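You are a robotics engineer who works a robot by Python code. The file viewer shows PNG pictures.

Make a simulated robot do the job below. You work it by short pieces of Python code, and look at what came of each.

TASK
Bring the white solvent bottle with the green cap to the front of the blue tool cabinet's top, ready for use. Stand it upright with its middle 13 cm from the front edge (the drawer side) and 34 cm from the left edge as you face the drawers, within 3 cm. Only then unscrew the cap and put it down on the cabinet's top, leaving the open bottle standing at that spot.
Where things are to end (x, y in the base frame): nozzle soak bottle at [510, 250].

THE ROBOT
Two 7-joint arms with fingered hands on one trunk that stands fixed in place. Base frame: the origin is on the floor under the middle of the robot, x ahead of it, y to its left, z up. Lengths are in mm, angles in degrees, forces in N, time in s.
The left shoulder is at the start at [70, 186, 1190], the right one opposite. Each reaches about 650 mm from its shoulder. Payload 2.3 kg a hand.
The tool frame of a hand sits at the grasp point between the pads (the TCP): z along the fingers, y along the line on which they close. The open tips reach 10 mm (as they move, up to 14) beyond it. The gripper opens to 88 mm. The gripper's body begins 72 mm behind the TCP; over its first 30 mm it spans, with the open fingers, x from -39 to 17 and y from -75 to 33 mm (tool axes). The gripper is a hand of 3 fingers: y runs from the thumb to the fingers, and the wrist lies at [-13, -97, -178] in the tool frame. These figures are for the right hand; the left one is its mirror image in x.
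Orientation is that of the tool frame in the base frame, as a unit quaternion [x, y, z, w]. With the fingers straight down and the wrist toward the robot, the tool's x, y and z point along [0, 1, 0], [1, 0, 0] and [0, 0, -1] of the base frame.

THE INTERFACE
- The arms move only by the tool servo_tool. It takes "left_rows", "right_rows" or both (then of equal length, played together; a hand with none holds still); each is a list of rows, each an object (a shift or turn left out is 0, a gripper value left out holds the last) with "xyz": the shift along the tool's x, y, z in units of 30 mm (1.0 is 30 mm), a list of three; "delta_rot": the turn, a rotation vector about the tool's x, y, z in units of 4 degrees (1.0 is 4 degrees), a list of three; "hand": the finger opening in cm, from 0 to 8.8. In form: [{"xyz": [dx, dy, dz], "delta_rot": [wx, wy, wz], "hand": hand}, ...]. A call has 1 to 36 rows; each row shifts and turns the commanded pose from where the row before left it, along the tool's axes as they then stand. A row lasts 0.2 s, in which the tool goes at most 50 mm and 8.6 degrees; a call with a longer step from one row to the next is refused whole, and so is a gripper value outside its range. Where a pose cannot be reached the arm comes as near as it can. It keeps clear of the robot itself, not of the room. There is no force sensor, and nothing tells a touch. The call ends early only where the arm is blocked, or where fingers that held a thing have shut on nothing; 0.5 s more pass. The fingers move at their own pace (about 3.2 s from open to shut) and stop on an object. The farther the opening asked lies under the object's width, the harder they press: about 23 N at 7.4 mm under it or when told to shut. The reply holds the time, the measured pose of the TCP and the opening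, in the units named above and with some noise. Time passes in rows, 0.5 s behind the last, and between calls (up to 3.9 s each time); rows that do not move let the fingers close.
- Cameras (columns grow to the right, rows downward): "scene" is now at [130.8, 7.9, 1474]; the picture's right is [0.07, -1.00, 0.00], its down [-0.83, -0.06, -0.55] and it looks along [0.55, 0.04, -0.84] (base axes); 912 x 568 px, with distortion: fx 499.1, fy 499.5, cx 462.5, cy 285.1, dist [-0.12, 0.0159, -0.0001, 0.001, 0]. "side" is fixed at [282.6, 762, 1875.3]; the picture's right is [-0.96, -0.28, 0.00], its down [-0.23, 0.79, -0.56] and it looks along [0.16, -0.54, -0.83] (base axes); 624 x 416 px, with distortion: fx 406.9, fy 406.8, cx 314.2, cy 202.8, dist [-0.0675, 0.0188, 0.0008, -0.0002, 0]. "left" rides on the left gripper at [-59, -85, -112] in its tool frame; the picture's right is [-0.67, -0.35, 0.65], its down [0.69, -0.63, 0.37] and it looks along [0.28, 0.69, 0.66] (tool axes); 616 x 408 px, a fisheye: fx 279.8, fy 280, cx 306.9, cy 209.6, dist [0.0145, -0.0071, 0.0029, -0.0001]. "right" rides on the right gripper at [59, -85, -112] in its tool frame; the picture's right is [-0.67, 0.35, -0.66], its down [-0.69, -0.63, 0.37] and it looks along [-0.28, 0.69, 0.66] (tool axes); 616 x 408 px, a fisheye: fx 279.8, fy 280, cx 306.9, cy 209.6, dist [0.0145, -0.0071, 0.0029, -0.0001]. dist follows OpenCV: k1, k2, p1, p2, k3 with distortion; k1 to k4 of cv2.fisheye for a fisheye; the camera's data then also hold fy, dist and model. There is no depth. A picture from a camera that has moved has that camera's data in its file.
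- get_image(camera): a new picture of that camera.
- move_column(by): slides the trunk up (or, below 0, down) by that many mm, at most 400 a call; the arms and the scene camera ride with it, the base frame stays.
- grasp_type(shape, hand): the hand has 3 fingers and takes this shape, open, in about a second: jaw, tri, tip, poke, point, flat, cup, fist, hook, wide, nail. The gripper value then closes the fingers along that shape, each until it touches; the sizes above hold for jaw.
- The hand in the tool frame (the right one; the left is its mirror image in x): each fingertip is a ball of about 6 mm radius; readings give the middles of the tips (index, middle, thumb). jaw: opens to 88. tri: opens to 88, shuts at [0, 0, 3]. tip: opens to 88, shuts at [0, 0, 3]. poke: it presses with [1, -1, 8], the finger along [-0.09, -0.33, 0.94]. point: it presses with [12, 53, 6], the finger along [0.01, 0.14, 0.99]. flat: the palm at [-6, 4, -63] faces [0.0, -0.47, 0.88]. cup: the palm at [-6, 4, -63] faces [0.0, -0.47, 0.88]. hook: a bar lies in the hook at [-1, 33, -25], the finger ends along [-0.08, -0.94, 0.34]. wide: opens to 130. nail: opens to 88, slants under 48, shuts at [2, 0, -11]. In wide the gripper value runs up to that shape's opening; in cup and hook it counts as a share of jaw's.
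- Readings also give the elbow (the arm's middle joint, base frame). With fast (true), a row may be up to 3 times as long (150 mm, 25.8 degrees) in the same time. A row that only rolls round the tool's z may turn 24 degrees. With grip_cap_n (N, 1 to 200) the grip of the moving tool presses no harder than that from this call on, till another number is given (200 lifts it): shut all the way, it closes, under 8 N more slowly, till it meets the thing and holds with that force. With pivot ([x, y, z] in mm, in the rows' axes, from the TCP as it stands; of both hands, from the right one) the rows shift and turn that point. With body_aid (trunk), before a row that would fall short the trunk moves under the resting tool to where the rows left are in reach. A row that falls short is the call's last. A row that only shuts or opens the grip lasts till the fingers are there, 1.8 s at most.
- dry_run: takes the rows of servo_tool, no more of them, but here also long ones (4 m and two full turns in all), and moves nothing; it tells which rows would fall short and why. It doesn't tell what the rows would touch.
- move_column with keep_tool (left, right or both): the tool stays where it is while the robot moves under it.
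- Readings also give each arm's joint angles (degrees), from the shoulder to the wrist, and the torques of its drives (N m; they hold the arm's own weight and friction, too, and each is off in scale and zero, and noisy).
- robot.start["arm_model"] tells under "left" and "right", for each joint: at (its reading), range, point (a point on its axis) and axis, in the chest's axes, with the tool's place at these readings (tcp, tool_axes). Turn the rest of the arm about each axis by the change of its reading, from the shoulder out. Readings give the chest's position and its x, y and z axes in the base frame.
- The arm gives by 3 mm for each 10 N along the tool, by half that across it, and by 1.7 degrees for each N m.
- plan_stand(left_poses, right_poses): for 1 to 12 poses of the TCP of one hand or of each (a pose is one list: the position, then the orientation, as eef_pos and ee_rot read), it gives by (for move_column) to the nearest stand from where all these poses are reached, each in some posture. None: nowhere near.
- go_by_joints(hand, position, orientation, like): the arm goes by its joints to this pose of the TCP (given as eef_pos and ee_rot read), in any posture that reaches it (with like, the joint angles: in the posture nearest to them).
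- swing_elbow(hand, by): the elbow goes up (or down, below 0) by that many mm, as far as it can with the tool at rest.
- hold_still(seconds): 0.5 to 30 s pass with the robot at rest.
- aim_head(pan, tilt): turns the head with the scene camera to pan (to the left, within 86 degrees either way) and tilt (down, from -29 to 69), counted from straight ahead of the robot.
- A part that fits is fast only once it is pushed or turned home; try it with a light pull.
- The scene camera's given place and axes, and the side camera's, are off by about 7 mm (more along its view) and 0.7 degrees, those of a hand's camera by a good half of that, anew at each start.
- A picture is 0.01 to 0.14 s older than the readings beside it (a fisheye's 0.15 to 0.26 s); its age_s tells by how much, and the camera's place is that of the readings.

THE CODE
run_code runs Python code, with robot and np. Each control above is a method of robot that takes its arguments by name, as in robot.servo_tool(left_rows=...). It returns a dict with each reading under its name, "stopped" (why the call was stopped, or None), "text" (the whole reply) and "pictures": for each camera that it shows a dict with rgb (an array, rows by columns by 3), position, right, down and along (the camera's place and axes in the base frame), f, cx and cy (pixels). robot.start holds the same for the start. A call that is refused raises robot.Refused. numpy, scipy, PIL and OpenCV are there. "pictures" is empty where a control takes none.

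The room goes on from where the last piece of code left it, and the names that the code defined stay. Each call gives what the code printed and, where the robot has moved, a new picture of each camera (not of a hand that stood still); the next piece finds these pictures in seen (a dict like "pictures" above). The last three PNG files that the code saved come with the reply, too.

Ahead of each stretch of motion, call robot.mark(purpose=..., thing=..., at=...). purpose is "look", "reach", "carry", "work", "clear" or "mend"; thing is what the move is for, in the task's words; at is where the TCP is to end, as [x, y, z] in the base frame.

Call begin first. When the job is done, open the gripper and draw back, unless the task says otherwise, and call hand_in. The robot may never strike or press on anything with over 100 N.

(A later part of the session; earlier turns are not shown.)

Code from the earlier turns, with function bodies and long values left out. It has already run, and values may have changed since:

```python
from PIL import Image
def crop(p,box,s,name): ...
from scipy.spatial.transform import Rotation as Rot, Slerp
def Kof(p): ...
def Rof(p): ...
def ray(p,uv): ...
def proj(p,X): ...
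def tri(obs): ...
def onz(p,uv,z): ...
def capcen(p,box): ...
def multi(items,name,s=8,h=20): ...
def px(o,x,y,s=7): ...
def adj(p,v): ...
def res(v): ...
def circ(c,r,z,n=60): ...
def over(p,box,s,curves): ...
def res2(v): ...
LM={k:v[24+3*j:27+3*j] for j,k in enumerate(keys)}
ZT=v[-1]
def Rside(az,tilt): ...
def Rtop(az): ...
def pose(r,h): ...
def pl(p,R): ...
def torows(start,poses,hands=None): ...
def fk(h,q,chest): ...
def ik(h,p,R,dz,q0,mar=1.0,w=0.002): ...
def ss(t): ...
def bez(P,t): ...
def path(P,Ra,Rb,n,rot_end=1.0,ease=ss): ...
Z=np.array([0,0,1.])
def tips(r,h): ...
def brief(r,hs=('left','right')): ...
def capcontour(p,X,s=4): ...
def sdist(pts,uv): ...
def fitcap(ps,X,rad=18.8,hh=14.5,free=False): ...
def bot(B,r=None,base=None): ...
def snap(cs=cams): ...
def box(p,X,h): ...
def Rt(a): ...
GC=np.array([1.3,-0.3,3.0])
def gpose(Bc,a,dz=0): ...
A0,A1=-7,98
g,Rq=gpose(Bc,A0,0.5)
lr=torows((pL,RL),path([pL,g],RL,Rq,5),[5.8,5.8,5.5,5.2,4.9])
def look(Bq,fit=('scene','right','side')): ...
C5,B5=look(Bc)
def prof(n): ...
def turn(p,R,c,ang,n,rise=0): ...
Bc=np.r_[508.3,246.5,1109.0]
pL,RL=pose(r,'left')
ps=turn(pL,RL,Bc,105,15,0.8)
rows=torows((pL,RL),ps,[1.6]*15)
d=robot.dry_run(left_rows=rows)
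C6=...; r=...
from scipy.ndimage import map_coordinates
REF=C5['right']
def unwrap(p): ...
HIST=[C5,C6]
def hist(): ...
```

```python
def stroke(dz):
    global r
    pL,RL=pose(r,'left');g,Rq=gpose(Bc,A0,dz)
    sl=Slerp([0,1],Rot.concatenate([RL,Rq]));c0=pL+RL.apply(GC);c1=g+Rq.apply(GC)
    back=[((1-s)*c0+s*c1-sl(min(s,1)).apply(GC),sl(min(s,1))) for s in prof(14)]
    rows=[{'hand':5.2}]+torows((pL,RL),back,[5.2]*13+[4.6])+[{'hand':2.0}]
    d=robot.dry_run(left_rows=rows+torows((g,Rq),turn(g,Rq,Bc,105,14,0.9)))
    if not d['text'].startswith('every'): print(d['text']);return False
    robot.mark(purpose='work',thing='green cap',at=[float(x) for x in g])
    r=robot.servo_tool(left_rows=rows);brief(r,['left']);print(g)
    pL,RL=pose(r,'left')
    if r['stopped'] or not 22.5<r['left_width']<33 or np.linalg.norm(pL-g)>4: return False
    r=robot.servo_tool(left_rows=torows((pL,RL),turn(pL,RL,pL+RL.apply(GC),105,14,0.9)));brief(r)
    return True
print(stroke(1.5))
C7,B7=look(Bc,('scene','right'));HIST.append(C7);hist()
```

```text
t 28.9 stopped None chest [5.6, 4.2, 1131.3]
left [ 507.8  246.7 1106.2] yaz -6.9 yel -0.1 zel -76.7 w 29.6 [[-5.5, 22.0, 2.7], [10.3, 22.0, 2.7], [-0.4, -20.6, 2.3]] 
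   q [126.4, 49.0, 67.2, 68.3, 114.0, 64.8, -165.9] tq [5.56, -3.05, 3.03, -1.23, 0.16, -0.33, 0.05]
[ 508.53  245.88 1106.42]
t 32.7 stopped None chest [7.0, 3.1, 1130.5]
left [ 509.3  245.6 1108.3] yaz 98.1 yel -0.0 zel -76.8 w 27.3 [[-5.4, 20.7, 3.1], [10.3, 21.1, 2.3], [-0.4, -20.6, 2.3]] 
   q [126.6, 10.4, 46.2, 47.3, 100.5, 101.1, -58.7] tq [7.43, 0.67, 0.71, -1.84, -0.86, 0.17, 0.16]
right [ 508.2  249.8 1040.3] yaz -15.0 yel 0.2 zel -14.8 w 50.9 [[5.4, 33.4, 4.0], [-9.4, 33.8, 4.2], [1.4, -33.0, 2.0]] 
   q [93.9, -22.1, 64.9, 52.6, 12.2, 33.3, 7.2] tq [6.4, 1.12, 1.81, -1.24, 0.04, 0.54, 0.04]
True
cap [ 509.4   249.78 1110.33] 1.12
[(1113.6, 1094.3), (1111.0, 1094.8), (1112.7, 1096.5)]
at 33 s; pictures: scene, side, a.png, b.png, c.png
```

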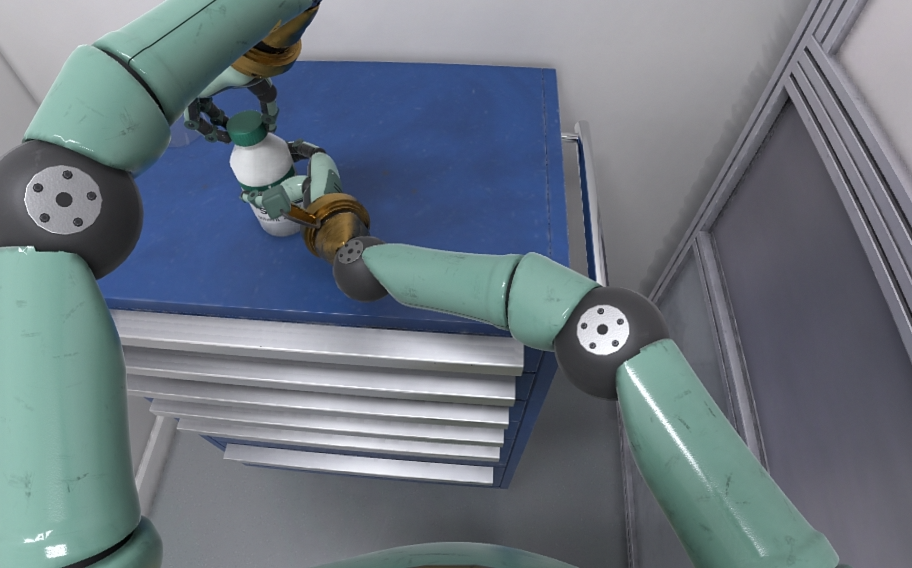

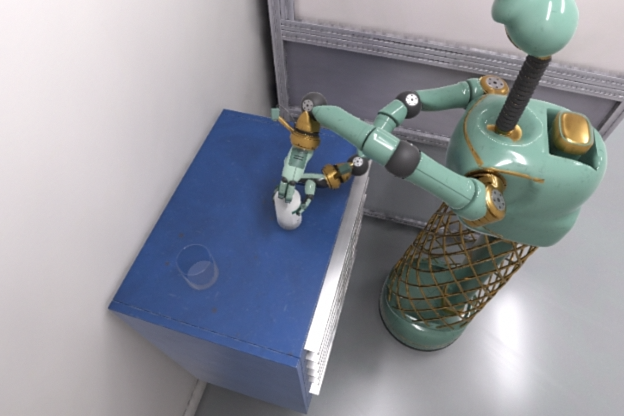

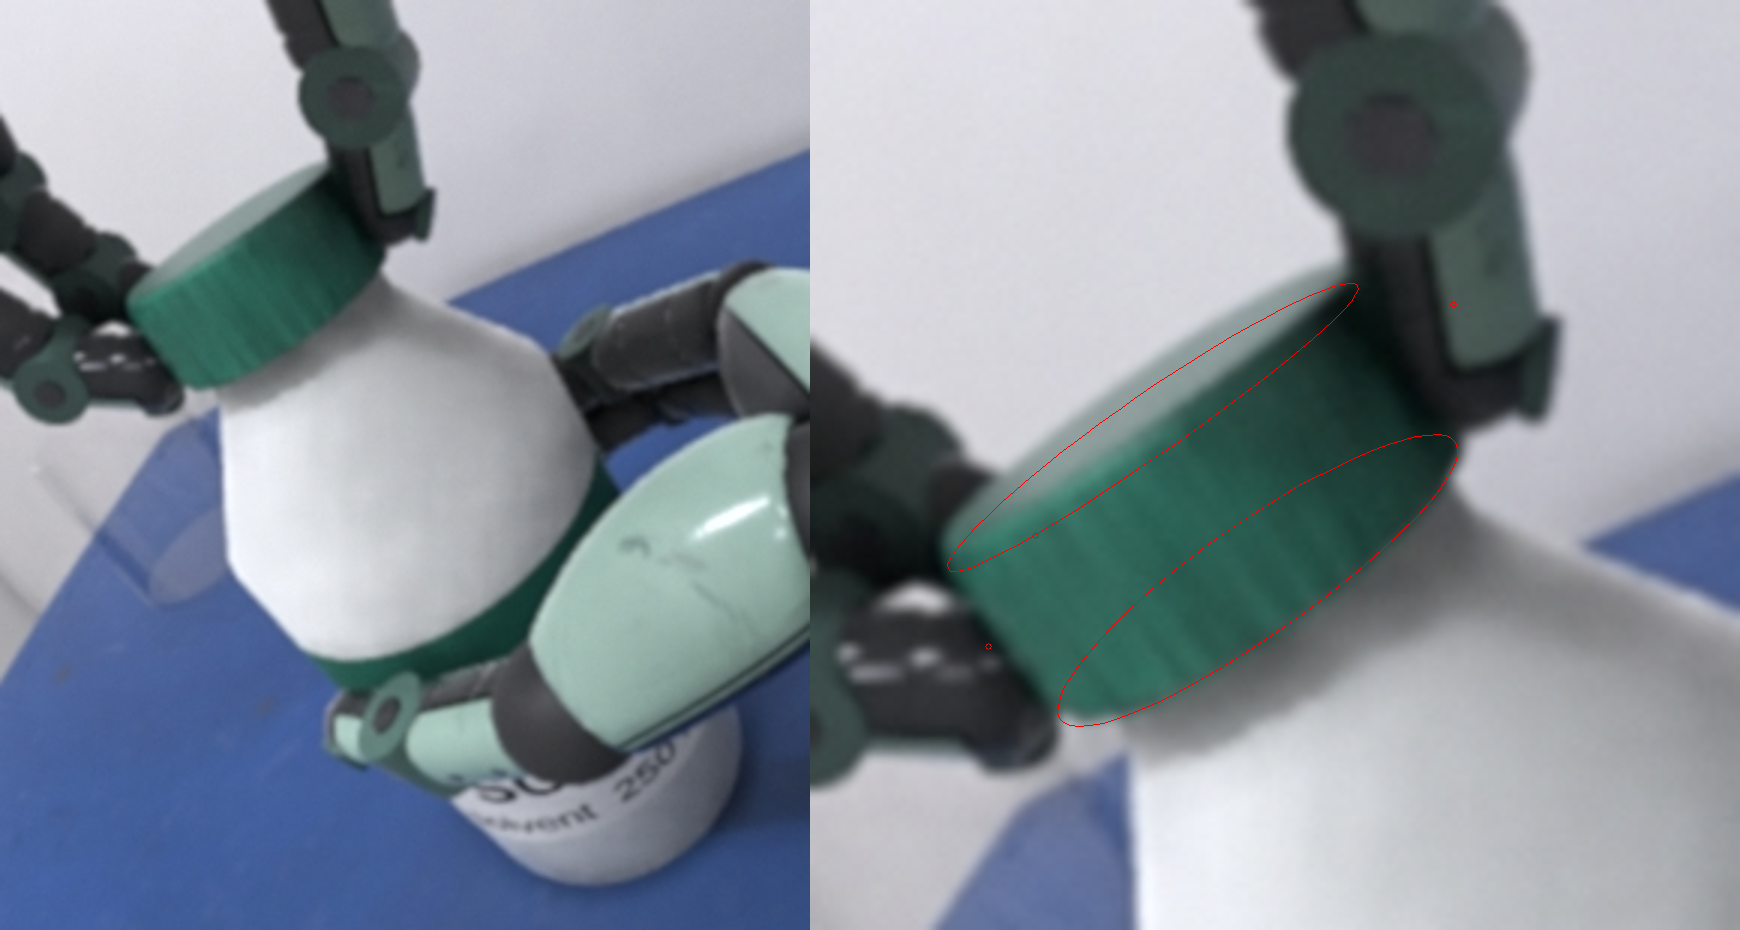

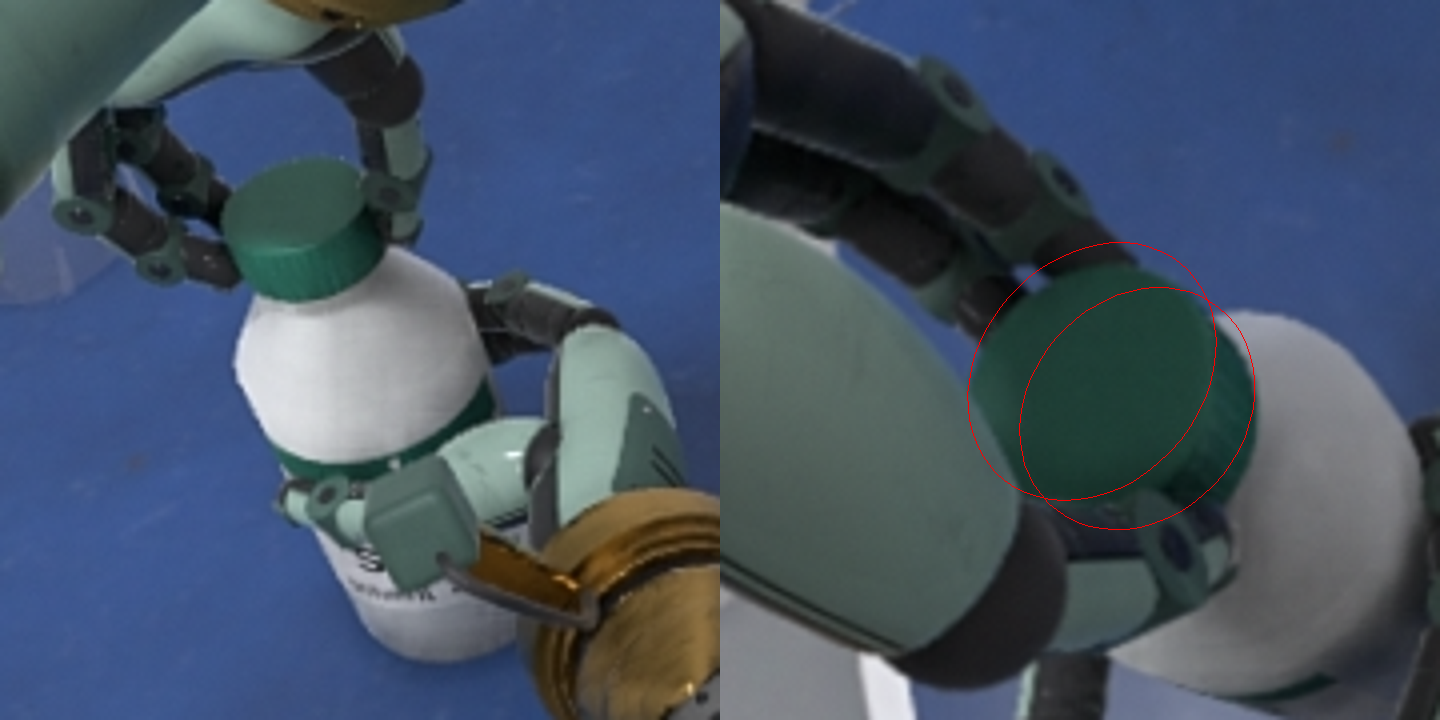

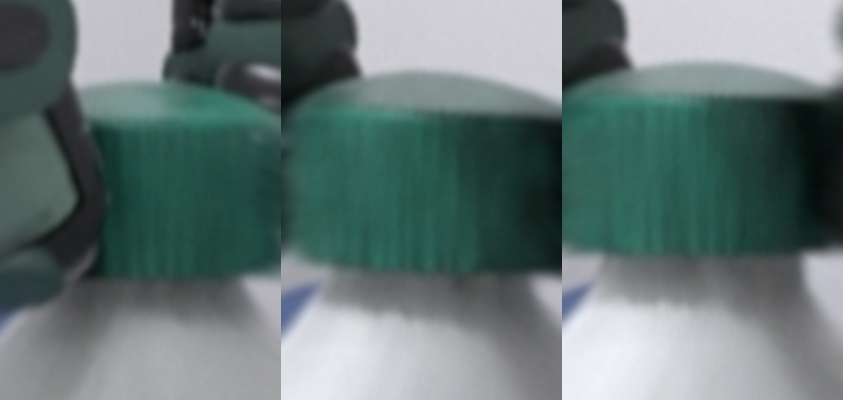

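```python
Bc=np.r_[508.5,247.0,1109.0]
print(stroke(2.7))
C8,B8=look(Bc+3*Z,('scene','right'));HIST.append(C8);hist()
```

```text
t 38.6 stopped None chest [6.4, 4.3, 1131.6]
left [ 507.4  248.6 1107.2] yaz -7.2 yel 0.1 zel -76.9 w 31.4 [[-5.1, 23.5, 3.5], [10.4, 21.8, 2.9], [-0.4, -20.8, 2.7]] 
   q [126.6, 48.9, 66.7, 67.6, 114.7, 64.7, -167.3] tq [4.8, -3.01, 2.61, -1.32, -0.09, -0.43, 0.02]
[ 508.73  246.38 1107.62]
t 41.8 stopped None chest [7.4, 2.3, 1130.5]
left [ 507.2  247.4 1109.2] yaz 98.2 yel -0.1 zel -77.0 w 27.5 [[-5.3, 22.2, 2.4], [8.8, 20.8, 2.7], [0.1, -21.4, 1.4]] 
   q [126.4, 9.9, 45.5, 45.8, 101.3, 101.1, -59.7] tq [5.98, -0.14, 0.41, -2.21, -0.86, -0.18, 0.15]
right [ 507.9  249.9 1040.5] yaz -15.1 yel -0.0 zel -14.8 w 51.0 [[5.5, 33.2, 3.5], [-8.9, 34.1, 2.8], [1.4, -33.0, 2.0]] 
   q [93.9, -22.4, 64.8, 52.0, 12.7, 33.0, 6.9] tq [5.58, 0.25, 1.54, -0.26, -0.02, 0.01, -0.1]
True
cap [ 509.05  250.4  1113.58] 1.2
[(1113.6, 1094.3), (1111.0, 1094.8), (1112.7, 1096.5), (1115.6, 1099.5)]
at 42 s; pictures: scene, side, a.png, b.png, c.png
```

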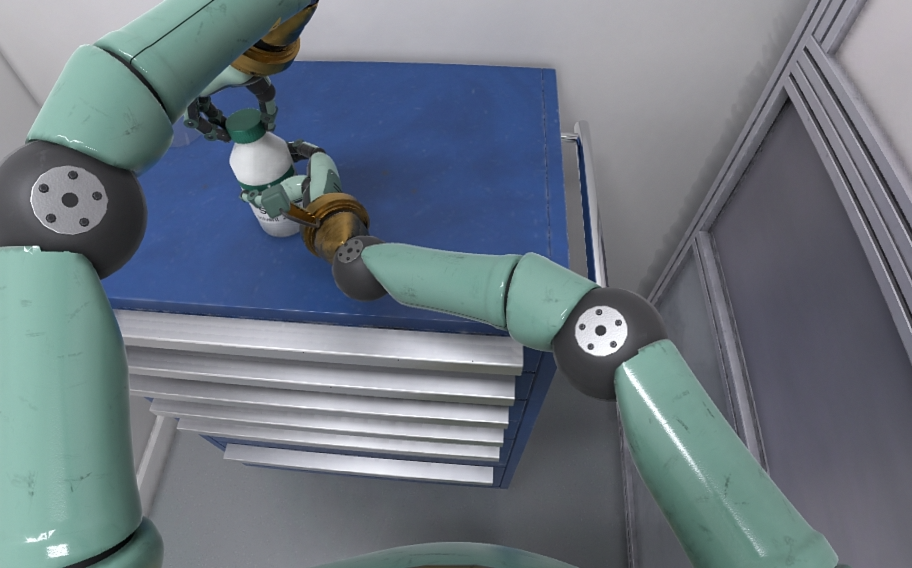

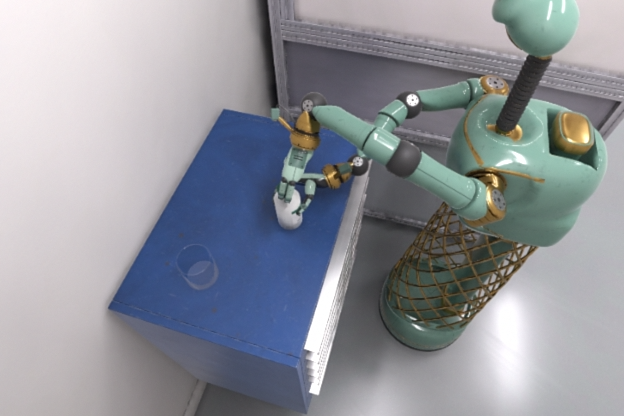

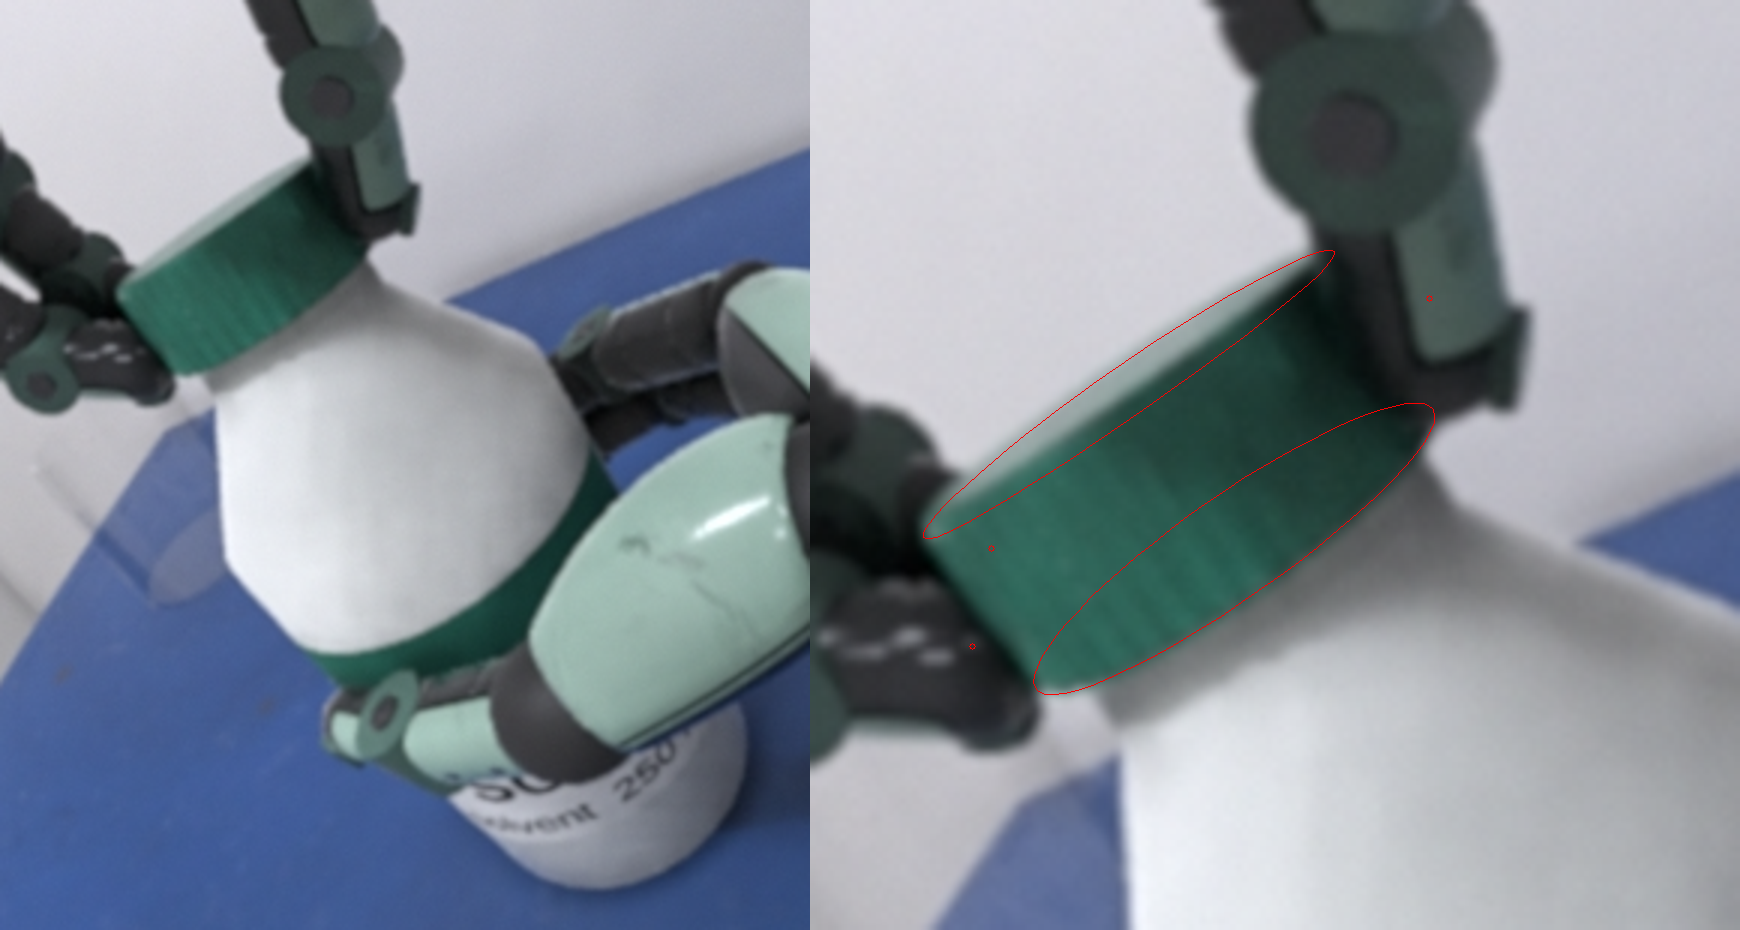

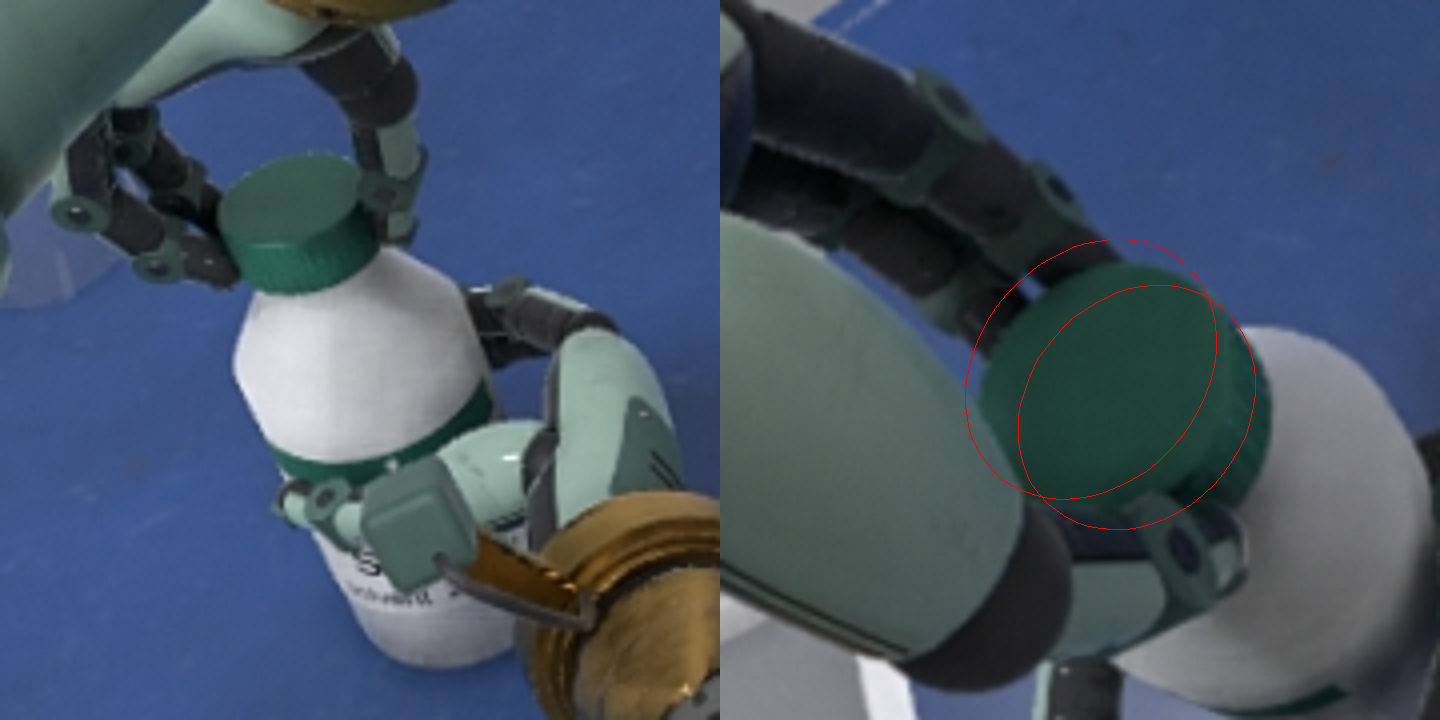

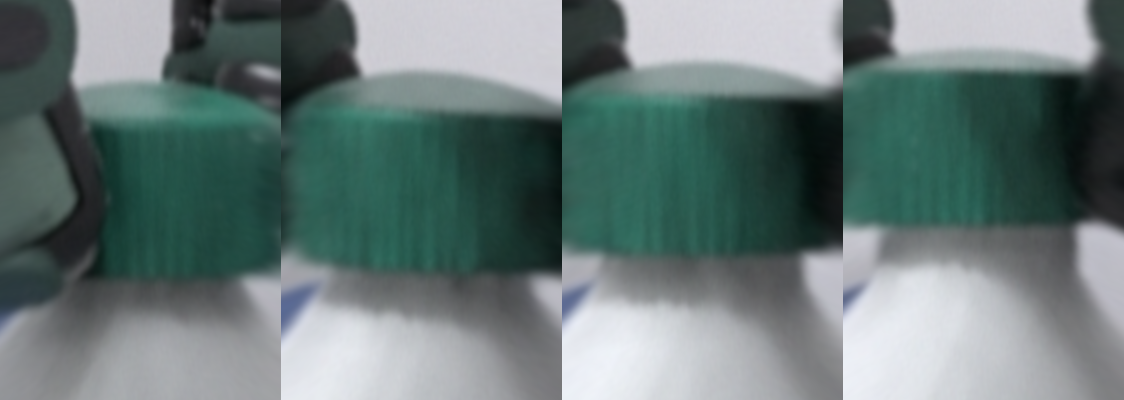

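```python
pL,RL=pose(r,'left')
robot.mark(purpose='work',thing='green cap',at=[float(x) for x in pL+6*Z])
r=robot.servo_tool(left_rows=torows((pL,RL),[(pL+k*Z,RL) for k in(2,4,6)]));brief(r)
C9,B9=look(Bc+8*Z,('scene','right'));HIST.append(C9);hist()
```

```text
t 42.7 stopped None chest [7.2, 2.7, 1130.5]
left [ 508.4  249.2 1115.2] yaz 98.1 yel -0.2 zel -77.0 w 27.9 [[-4.4, 22.8, 3.5], [9.6, 21.3, 2.9], [-1.5, -20.2, 1.0]] 
   q [126.5, 9.5, 45.5, 44.3, 101.2, 101.6, -61.2] tq [6.76, -0.19, 0.52, -2.28, -0.95, -0.13, 0.17]
right [ 507.7  250.8 1041.2] yaz -15.1 yel -0.0 zel -14.8 w 51.0 [[5.5, 33.2, 3.5], [-8.9, 34.1, 2.8], [0.4, -33.1, 0.9]] 
   q [93.9, -22.3, 64.9, 52.0, 12.7, 32.9, 6.9] tq [5.06, 0.31, 1.28, -0.58, 0.02, 0.1, -0.09]
cap [ 512.06  253.74 1116.56] 0.96
[(1113.6, 1094.3), (1111.0, 1094.8), (1112.7, 1096.5), (1115.6, 1099.5), (1118.8, 1103.2)]
at 43 s; pictures: scene, left, side, a.png, b.png, c.png
```

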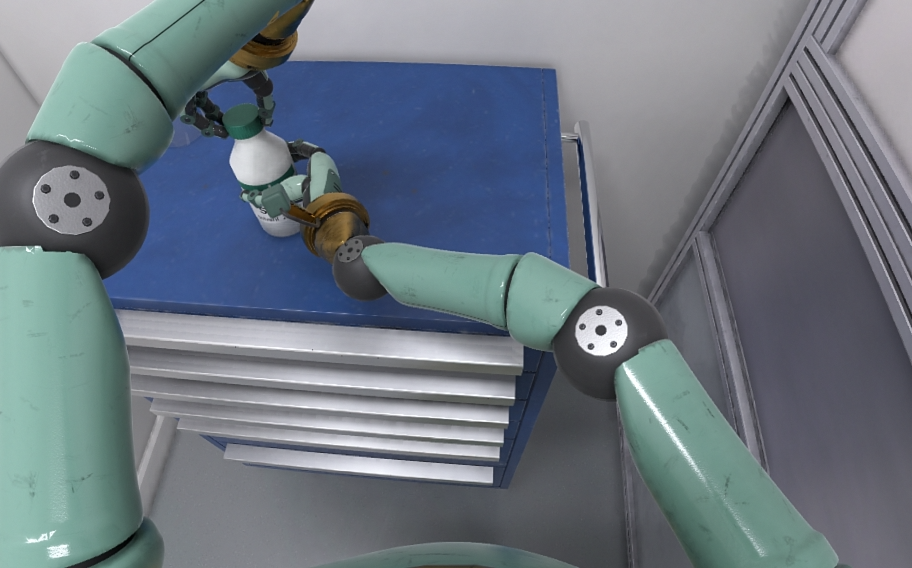

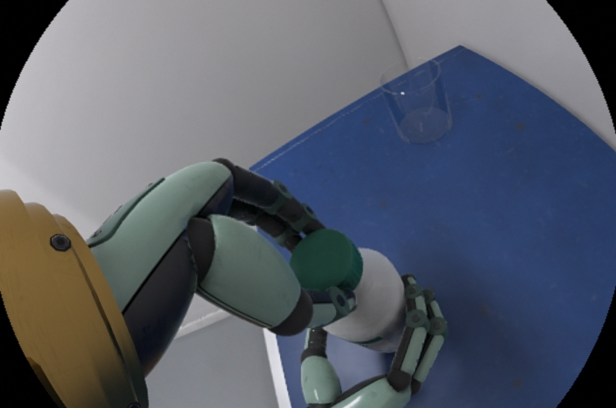

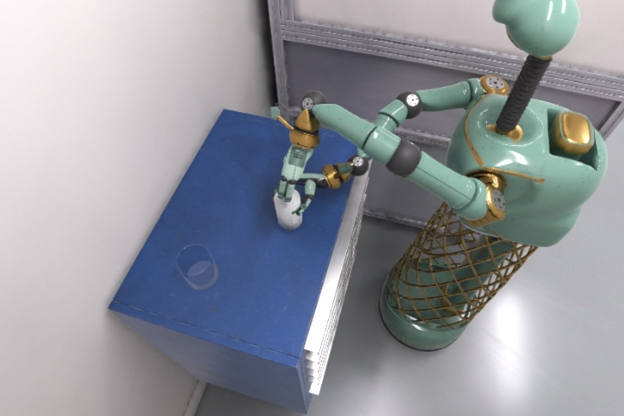

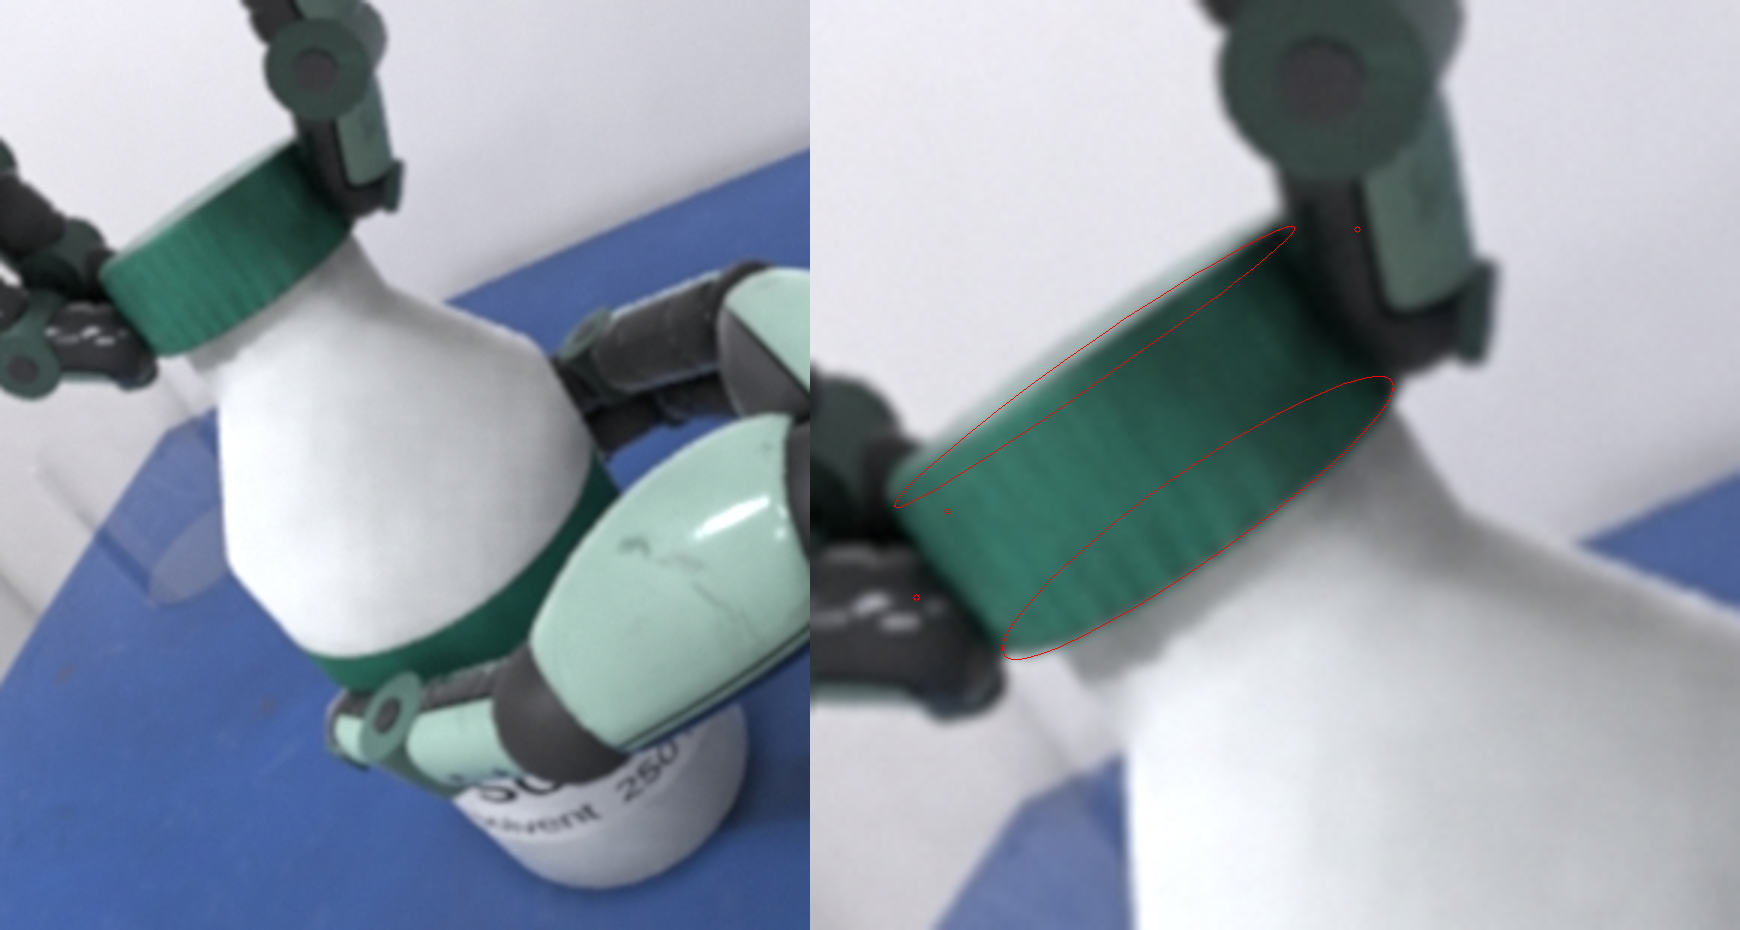

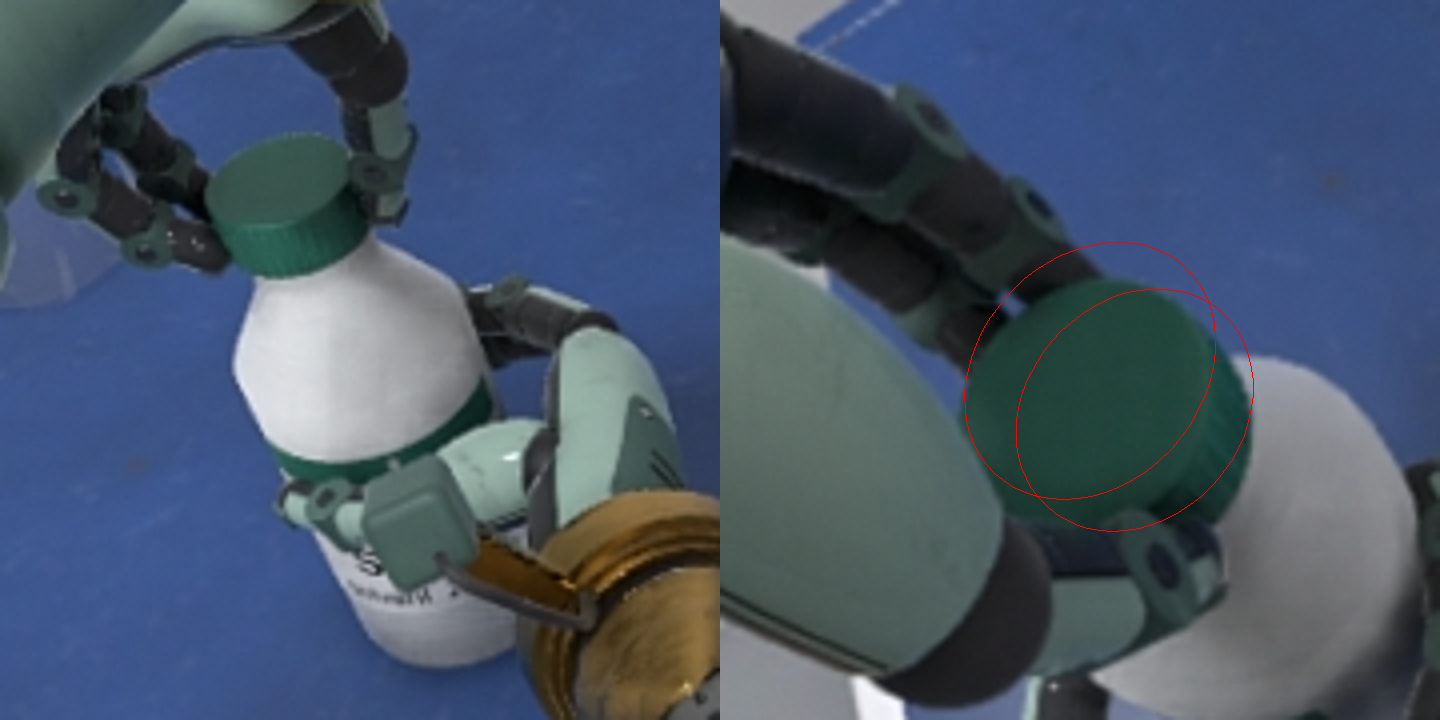

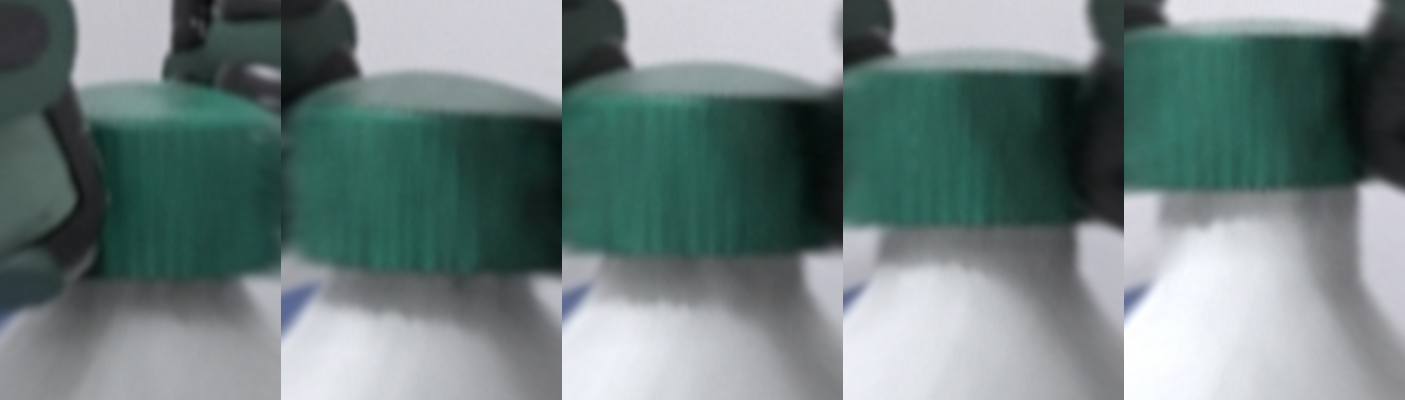

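```python
pL,RL=pose(r,'left')
pc=np.r_[495,380,ZT+12.5];Rc=Rot.from_euler('z',-73,degrees=True)*RL
up=[(pL+k*Z,RL) for k in(5,13)]
p1=up[-1][0]
ctrl=[p1,p1+40*Z,np.r_[pc[:2],1200],np.r_[pc[:2],1090],pc+7*Z]
n=16;pf=np.r_[prof(11),np.ones(n-11)]
ps=up+[(bez(ctrl,np.sin(0.5*np.pi*(i/n))*0.55+0.45*ss(i/n)),Rot.from_euler('z',-73*pf[i-1],degrees=True)*RL) for i in range(1,n+1)]
pRr,RRr=pose(r,'right');rc=pRr+RRr.apply([59,-85,-112])
def dbot(x):
    d=np.linalg.norm(x[:2]-Bc[:2]);return min(np.hypot(max(d-31,0),max(x[2]-1075,0)),np.hypot(max(d-17,0),max(x[2]-1108,0)))
for p,R in ps: print(p,[round(dbot(p+R.apply(t))) for t in([0,-25,8],[0,-57,-40],[0,-75,-72],[-59,-85,-112],[13,-97,-178])],round(np.linalg.norm(p+R.apply([-59,-85,-112])-rc)))
rows=torows((pL,RL),ps)
d=robot.dry_run(left_rows=rows+torows(ps[-1],[(pc,Rc)]));print(d['text'])
ok=all(dbot(p+R.apply(t))>m for p,R in ps[3:] for t,m in(([0,-25,8],15),([0,-57,-40],25),([-59,-85,-112],55)))
print(ok)
if ok and d['text'].startswith('every'):
    robot.mark(purpose='carry',thing='green cap',at=[float(x) for x in pc])
    r=robot.servo_tool(left_rows=rows);brief(r)
```

```text
[ 508.4  249.2 1120.2] [7, 64, 101, 153, 204] 191
[ 508.4  249.2 1128.2] [14, 71, 107, 160, 212] 196
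[ 508.14  251.72 1137.36] [22, 77, 114, 167, 219] 198
[ 507.32  259.76 1146.66] [31, 83, 119, 173, 225] 197
[ 505.95  273.09 1154.51] [39, 88, 123, 176, 230] 194
[ 504.18  290.35 1159.17] [44, 91, 125, 176, 234] 190
[ 502.22  309.52 1159.12] [50, 93, 127, 174, 235] 185
[ 500.28  328.42 1153.34] [59, 95, 126, 168, 235] 179
[ 498.57  345.18 1141.56] [70, 97, 125, 158, 232] 171
[ 497.19  358.61 1124.35] [79, 99, 125, 146, 227] 163
[ 496.2   368.26 1102.99] [82, 104, 125, 133, 221] 155
[ 495.57  374.4  1079.3 ] [88, 106, 127, 121, 214] 148
[ 495.23  377.78 1055.3 ] [93, 105, 124, 109, 205] 143
[ 495.07  379.32 1032.94] [94, 104, 118, 97, 194] 138
[ 495.01  379.86 1013.88] [95, 105, 115, 90, 186] 136
[495.   379.99 999.33] [95, 105, 115, 85, 180] 136
[495.   380.   990.16] [95, 105, 115, 81, 177] 136
[495.   380.   986.99] [95, 105, 115, 79, 176] 137
every row is in reach
left fingertips at the last pose, as now bent (base frame): [[518.0, 385.0, 978.0], [510.0, 398.0, 975.0], [477.0, 371.0, 978.0]]
True
t 46.6 stopped None chest [5.7, 4.7, 1130.7]
left [495.3 381.1 985.2] yaz 25.1 yel 0.0 zel -77.4 w 29.4 [[-4.4, 22.8, 3.5], [10.3, 22.3, 3.2], [-1.5, -20.2, 1.0]] 
   q [125.6, 65.5, 46.2, 79.6, 90.9, 45.2, -136.2] tq [4.62, -4.23, 2.97, -0.83, -0.03, -0.31, 0.08]
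right [ 508.1  250.3 1040.9] yaz -15.2 yel 0.1 zel -14.8 w 50.5 [[5.5, 33.2, 3.5], [-8.9, 34.1, 2.8], [0.4, -33.1, 0.9]] 
   q [93.9, -21.7, 65.0, 52.8, 12.1, 33.1, 7.4] tq [6.25, 0.56, 2.03, -0.61, -0.2, 0.3, 0.01]
at 47 s; pictures: scene, left, side
```

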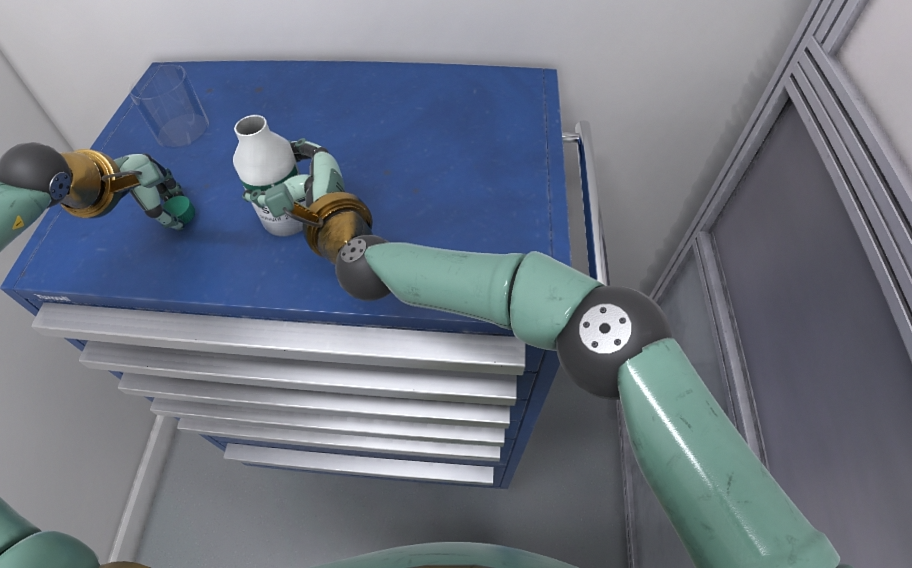

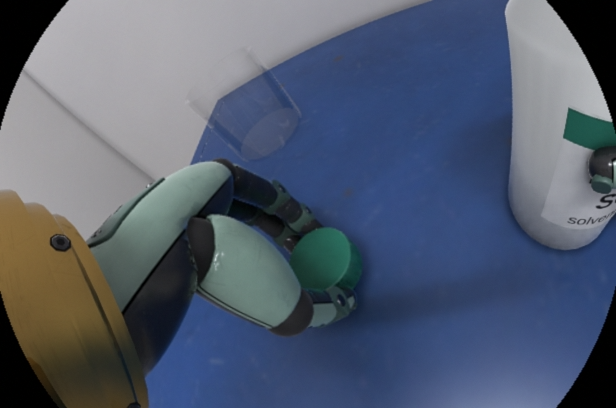

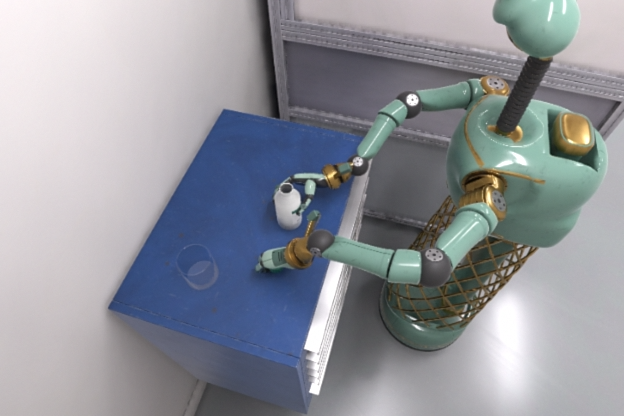

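```python
C10=snap()
Bb=np.r_[507.5,246.5,0]
cur=[circ(Bb,30,ZT+1),circ(Bb,31,ZT+103),circ(Bb,15.5,1106)]+[onz(C10['scene'],uv,ZT)[None] for uv in[(207,187),(260,90)]]+[LM['BL'][None]]
Image.fromarray(over(C10['left'],(180,0,616,360),3,cur)).save('a.png')
Image.fromarray(over(C10['scene'],(130,80,330,250),6,cur+[onz(C10['left'],(349,193),ZT)[None]])).save('b.png')
Image.fromarray(over(C10['right'],(60,100,420,408),3,[])).save('c.png')
pR,RR=pose(r,'right');zh=RR.apply([0,0,1])
Rend=Rot.from_euler('z',-12,degrees=True)*RR;pe=np.r_[465,95,1105.]
psR=path([pR,pR-90*zh,pe],RR,Rend,10)
print(robot.dry_run(right_rows=torows((pR,RR),psR))['text'])
for p,R in psR: print(p,[round(dbot(p+R.apply(t))-7,1) for t in([0,-49.6,1],[5,48.6,2])])
```

```text
every row is in reach
right fingertips at the last pose, as now bent (base frame): [[496.0, 84.0, 1108.0], [495.0, 79.0, 1095.0], [436.0, 111.0, 1104.0]]
[ 506.82  245.61 1042.2 ] [np.float64(12.8), np.float64(9.4)]
[ 503.38  232.97 1045.88] [np.float64(14.4), np.float64(11.1)]
[ 498.36  214.62 1051.69] [np.float64(21.4), np.float64(19.7)]
[ 492.35  192.75 1059.35] [np.float64(34.7), np.float64(36.0)]
[ 485.92  169.49 1068.44] [np.float64(52.2), np.float64(57.1)]
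[ 479.6   146.79 1078.32] [np.float64(71.2), np.float64(79.8)]
[ 473.88  126.41 1088.1 ] [np.float64(89.8), np.float64(101.7)]
[ 469.25  109.97 1096.65] [np.float64(105.7), np.float64(120.2)]
[ 466.14   99.   1102.71] [np.float64(116.7), np.float64(132.8)]
[ 465.   95. 1105.] [np.float64(120.8), np.float64(137.5)]
at 47 s; pictures: scene, side, a.png, b.png, c.png
```

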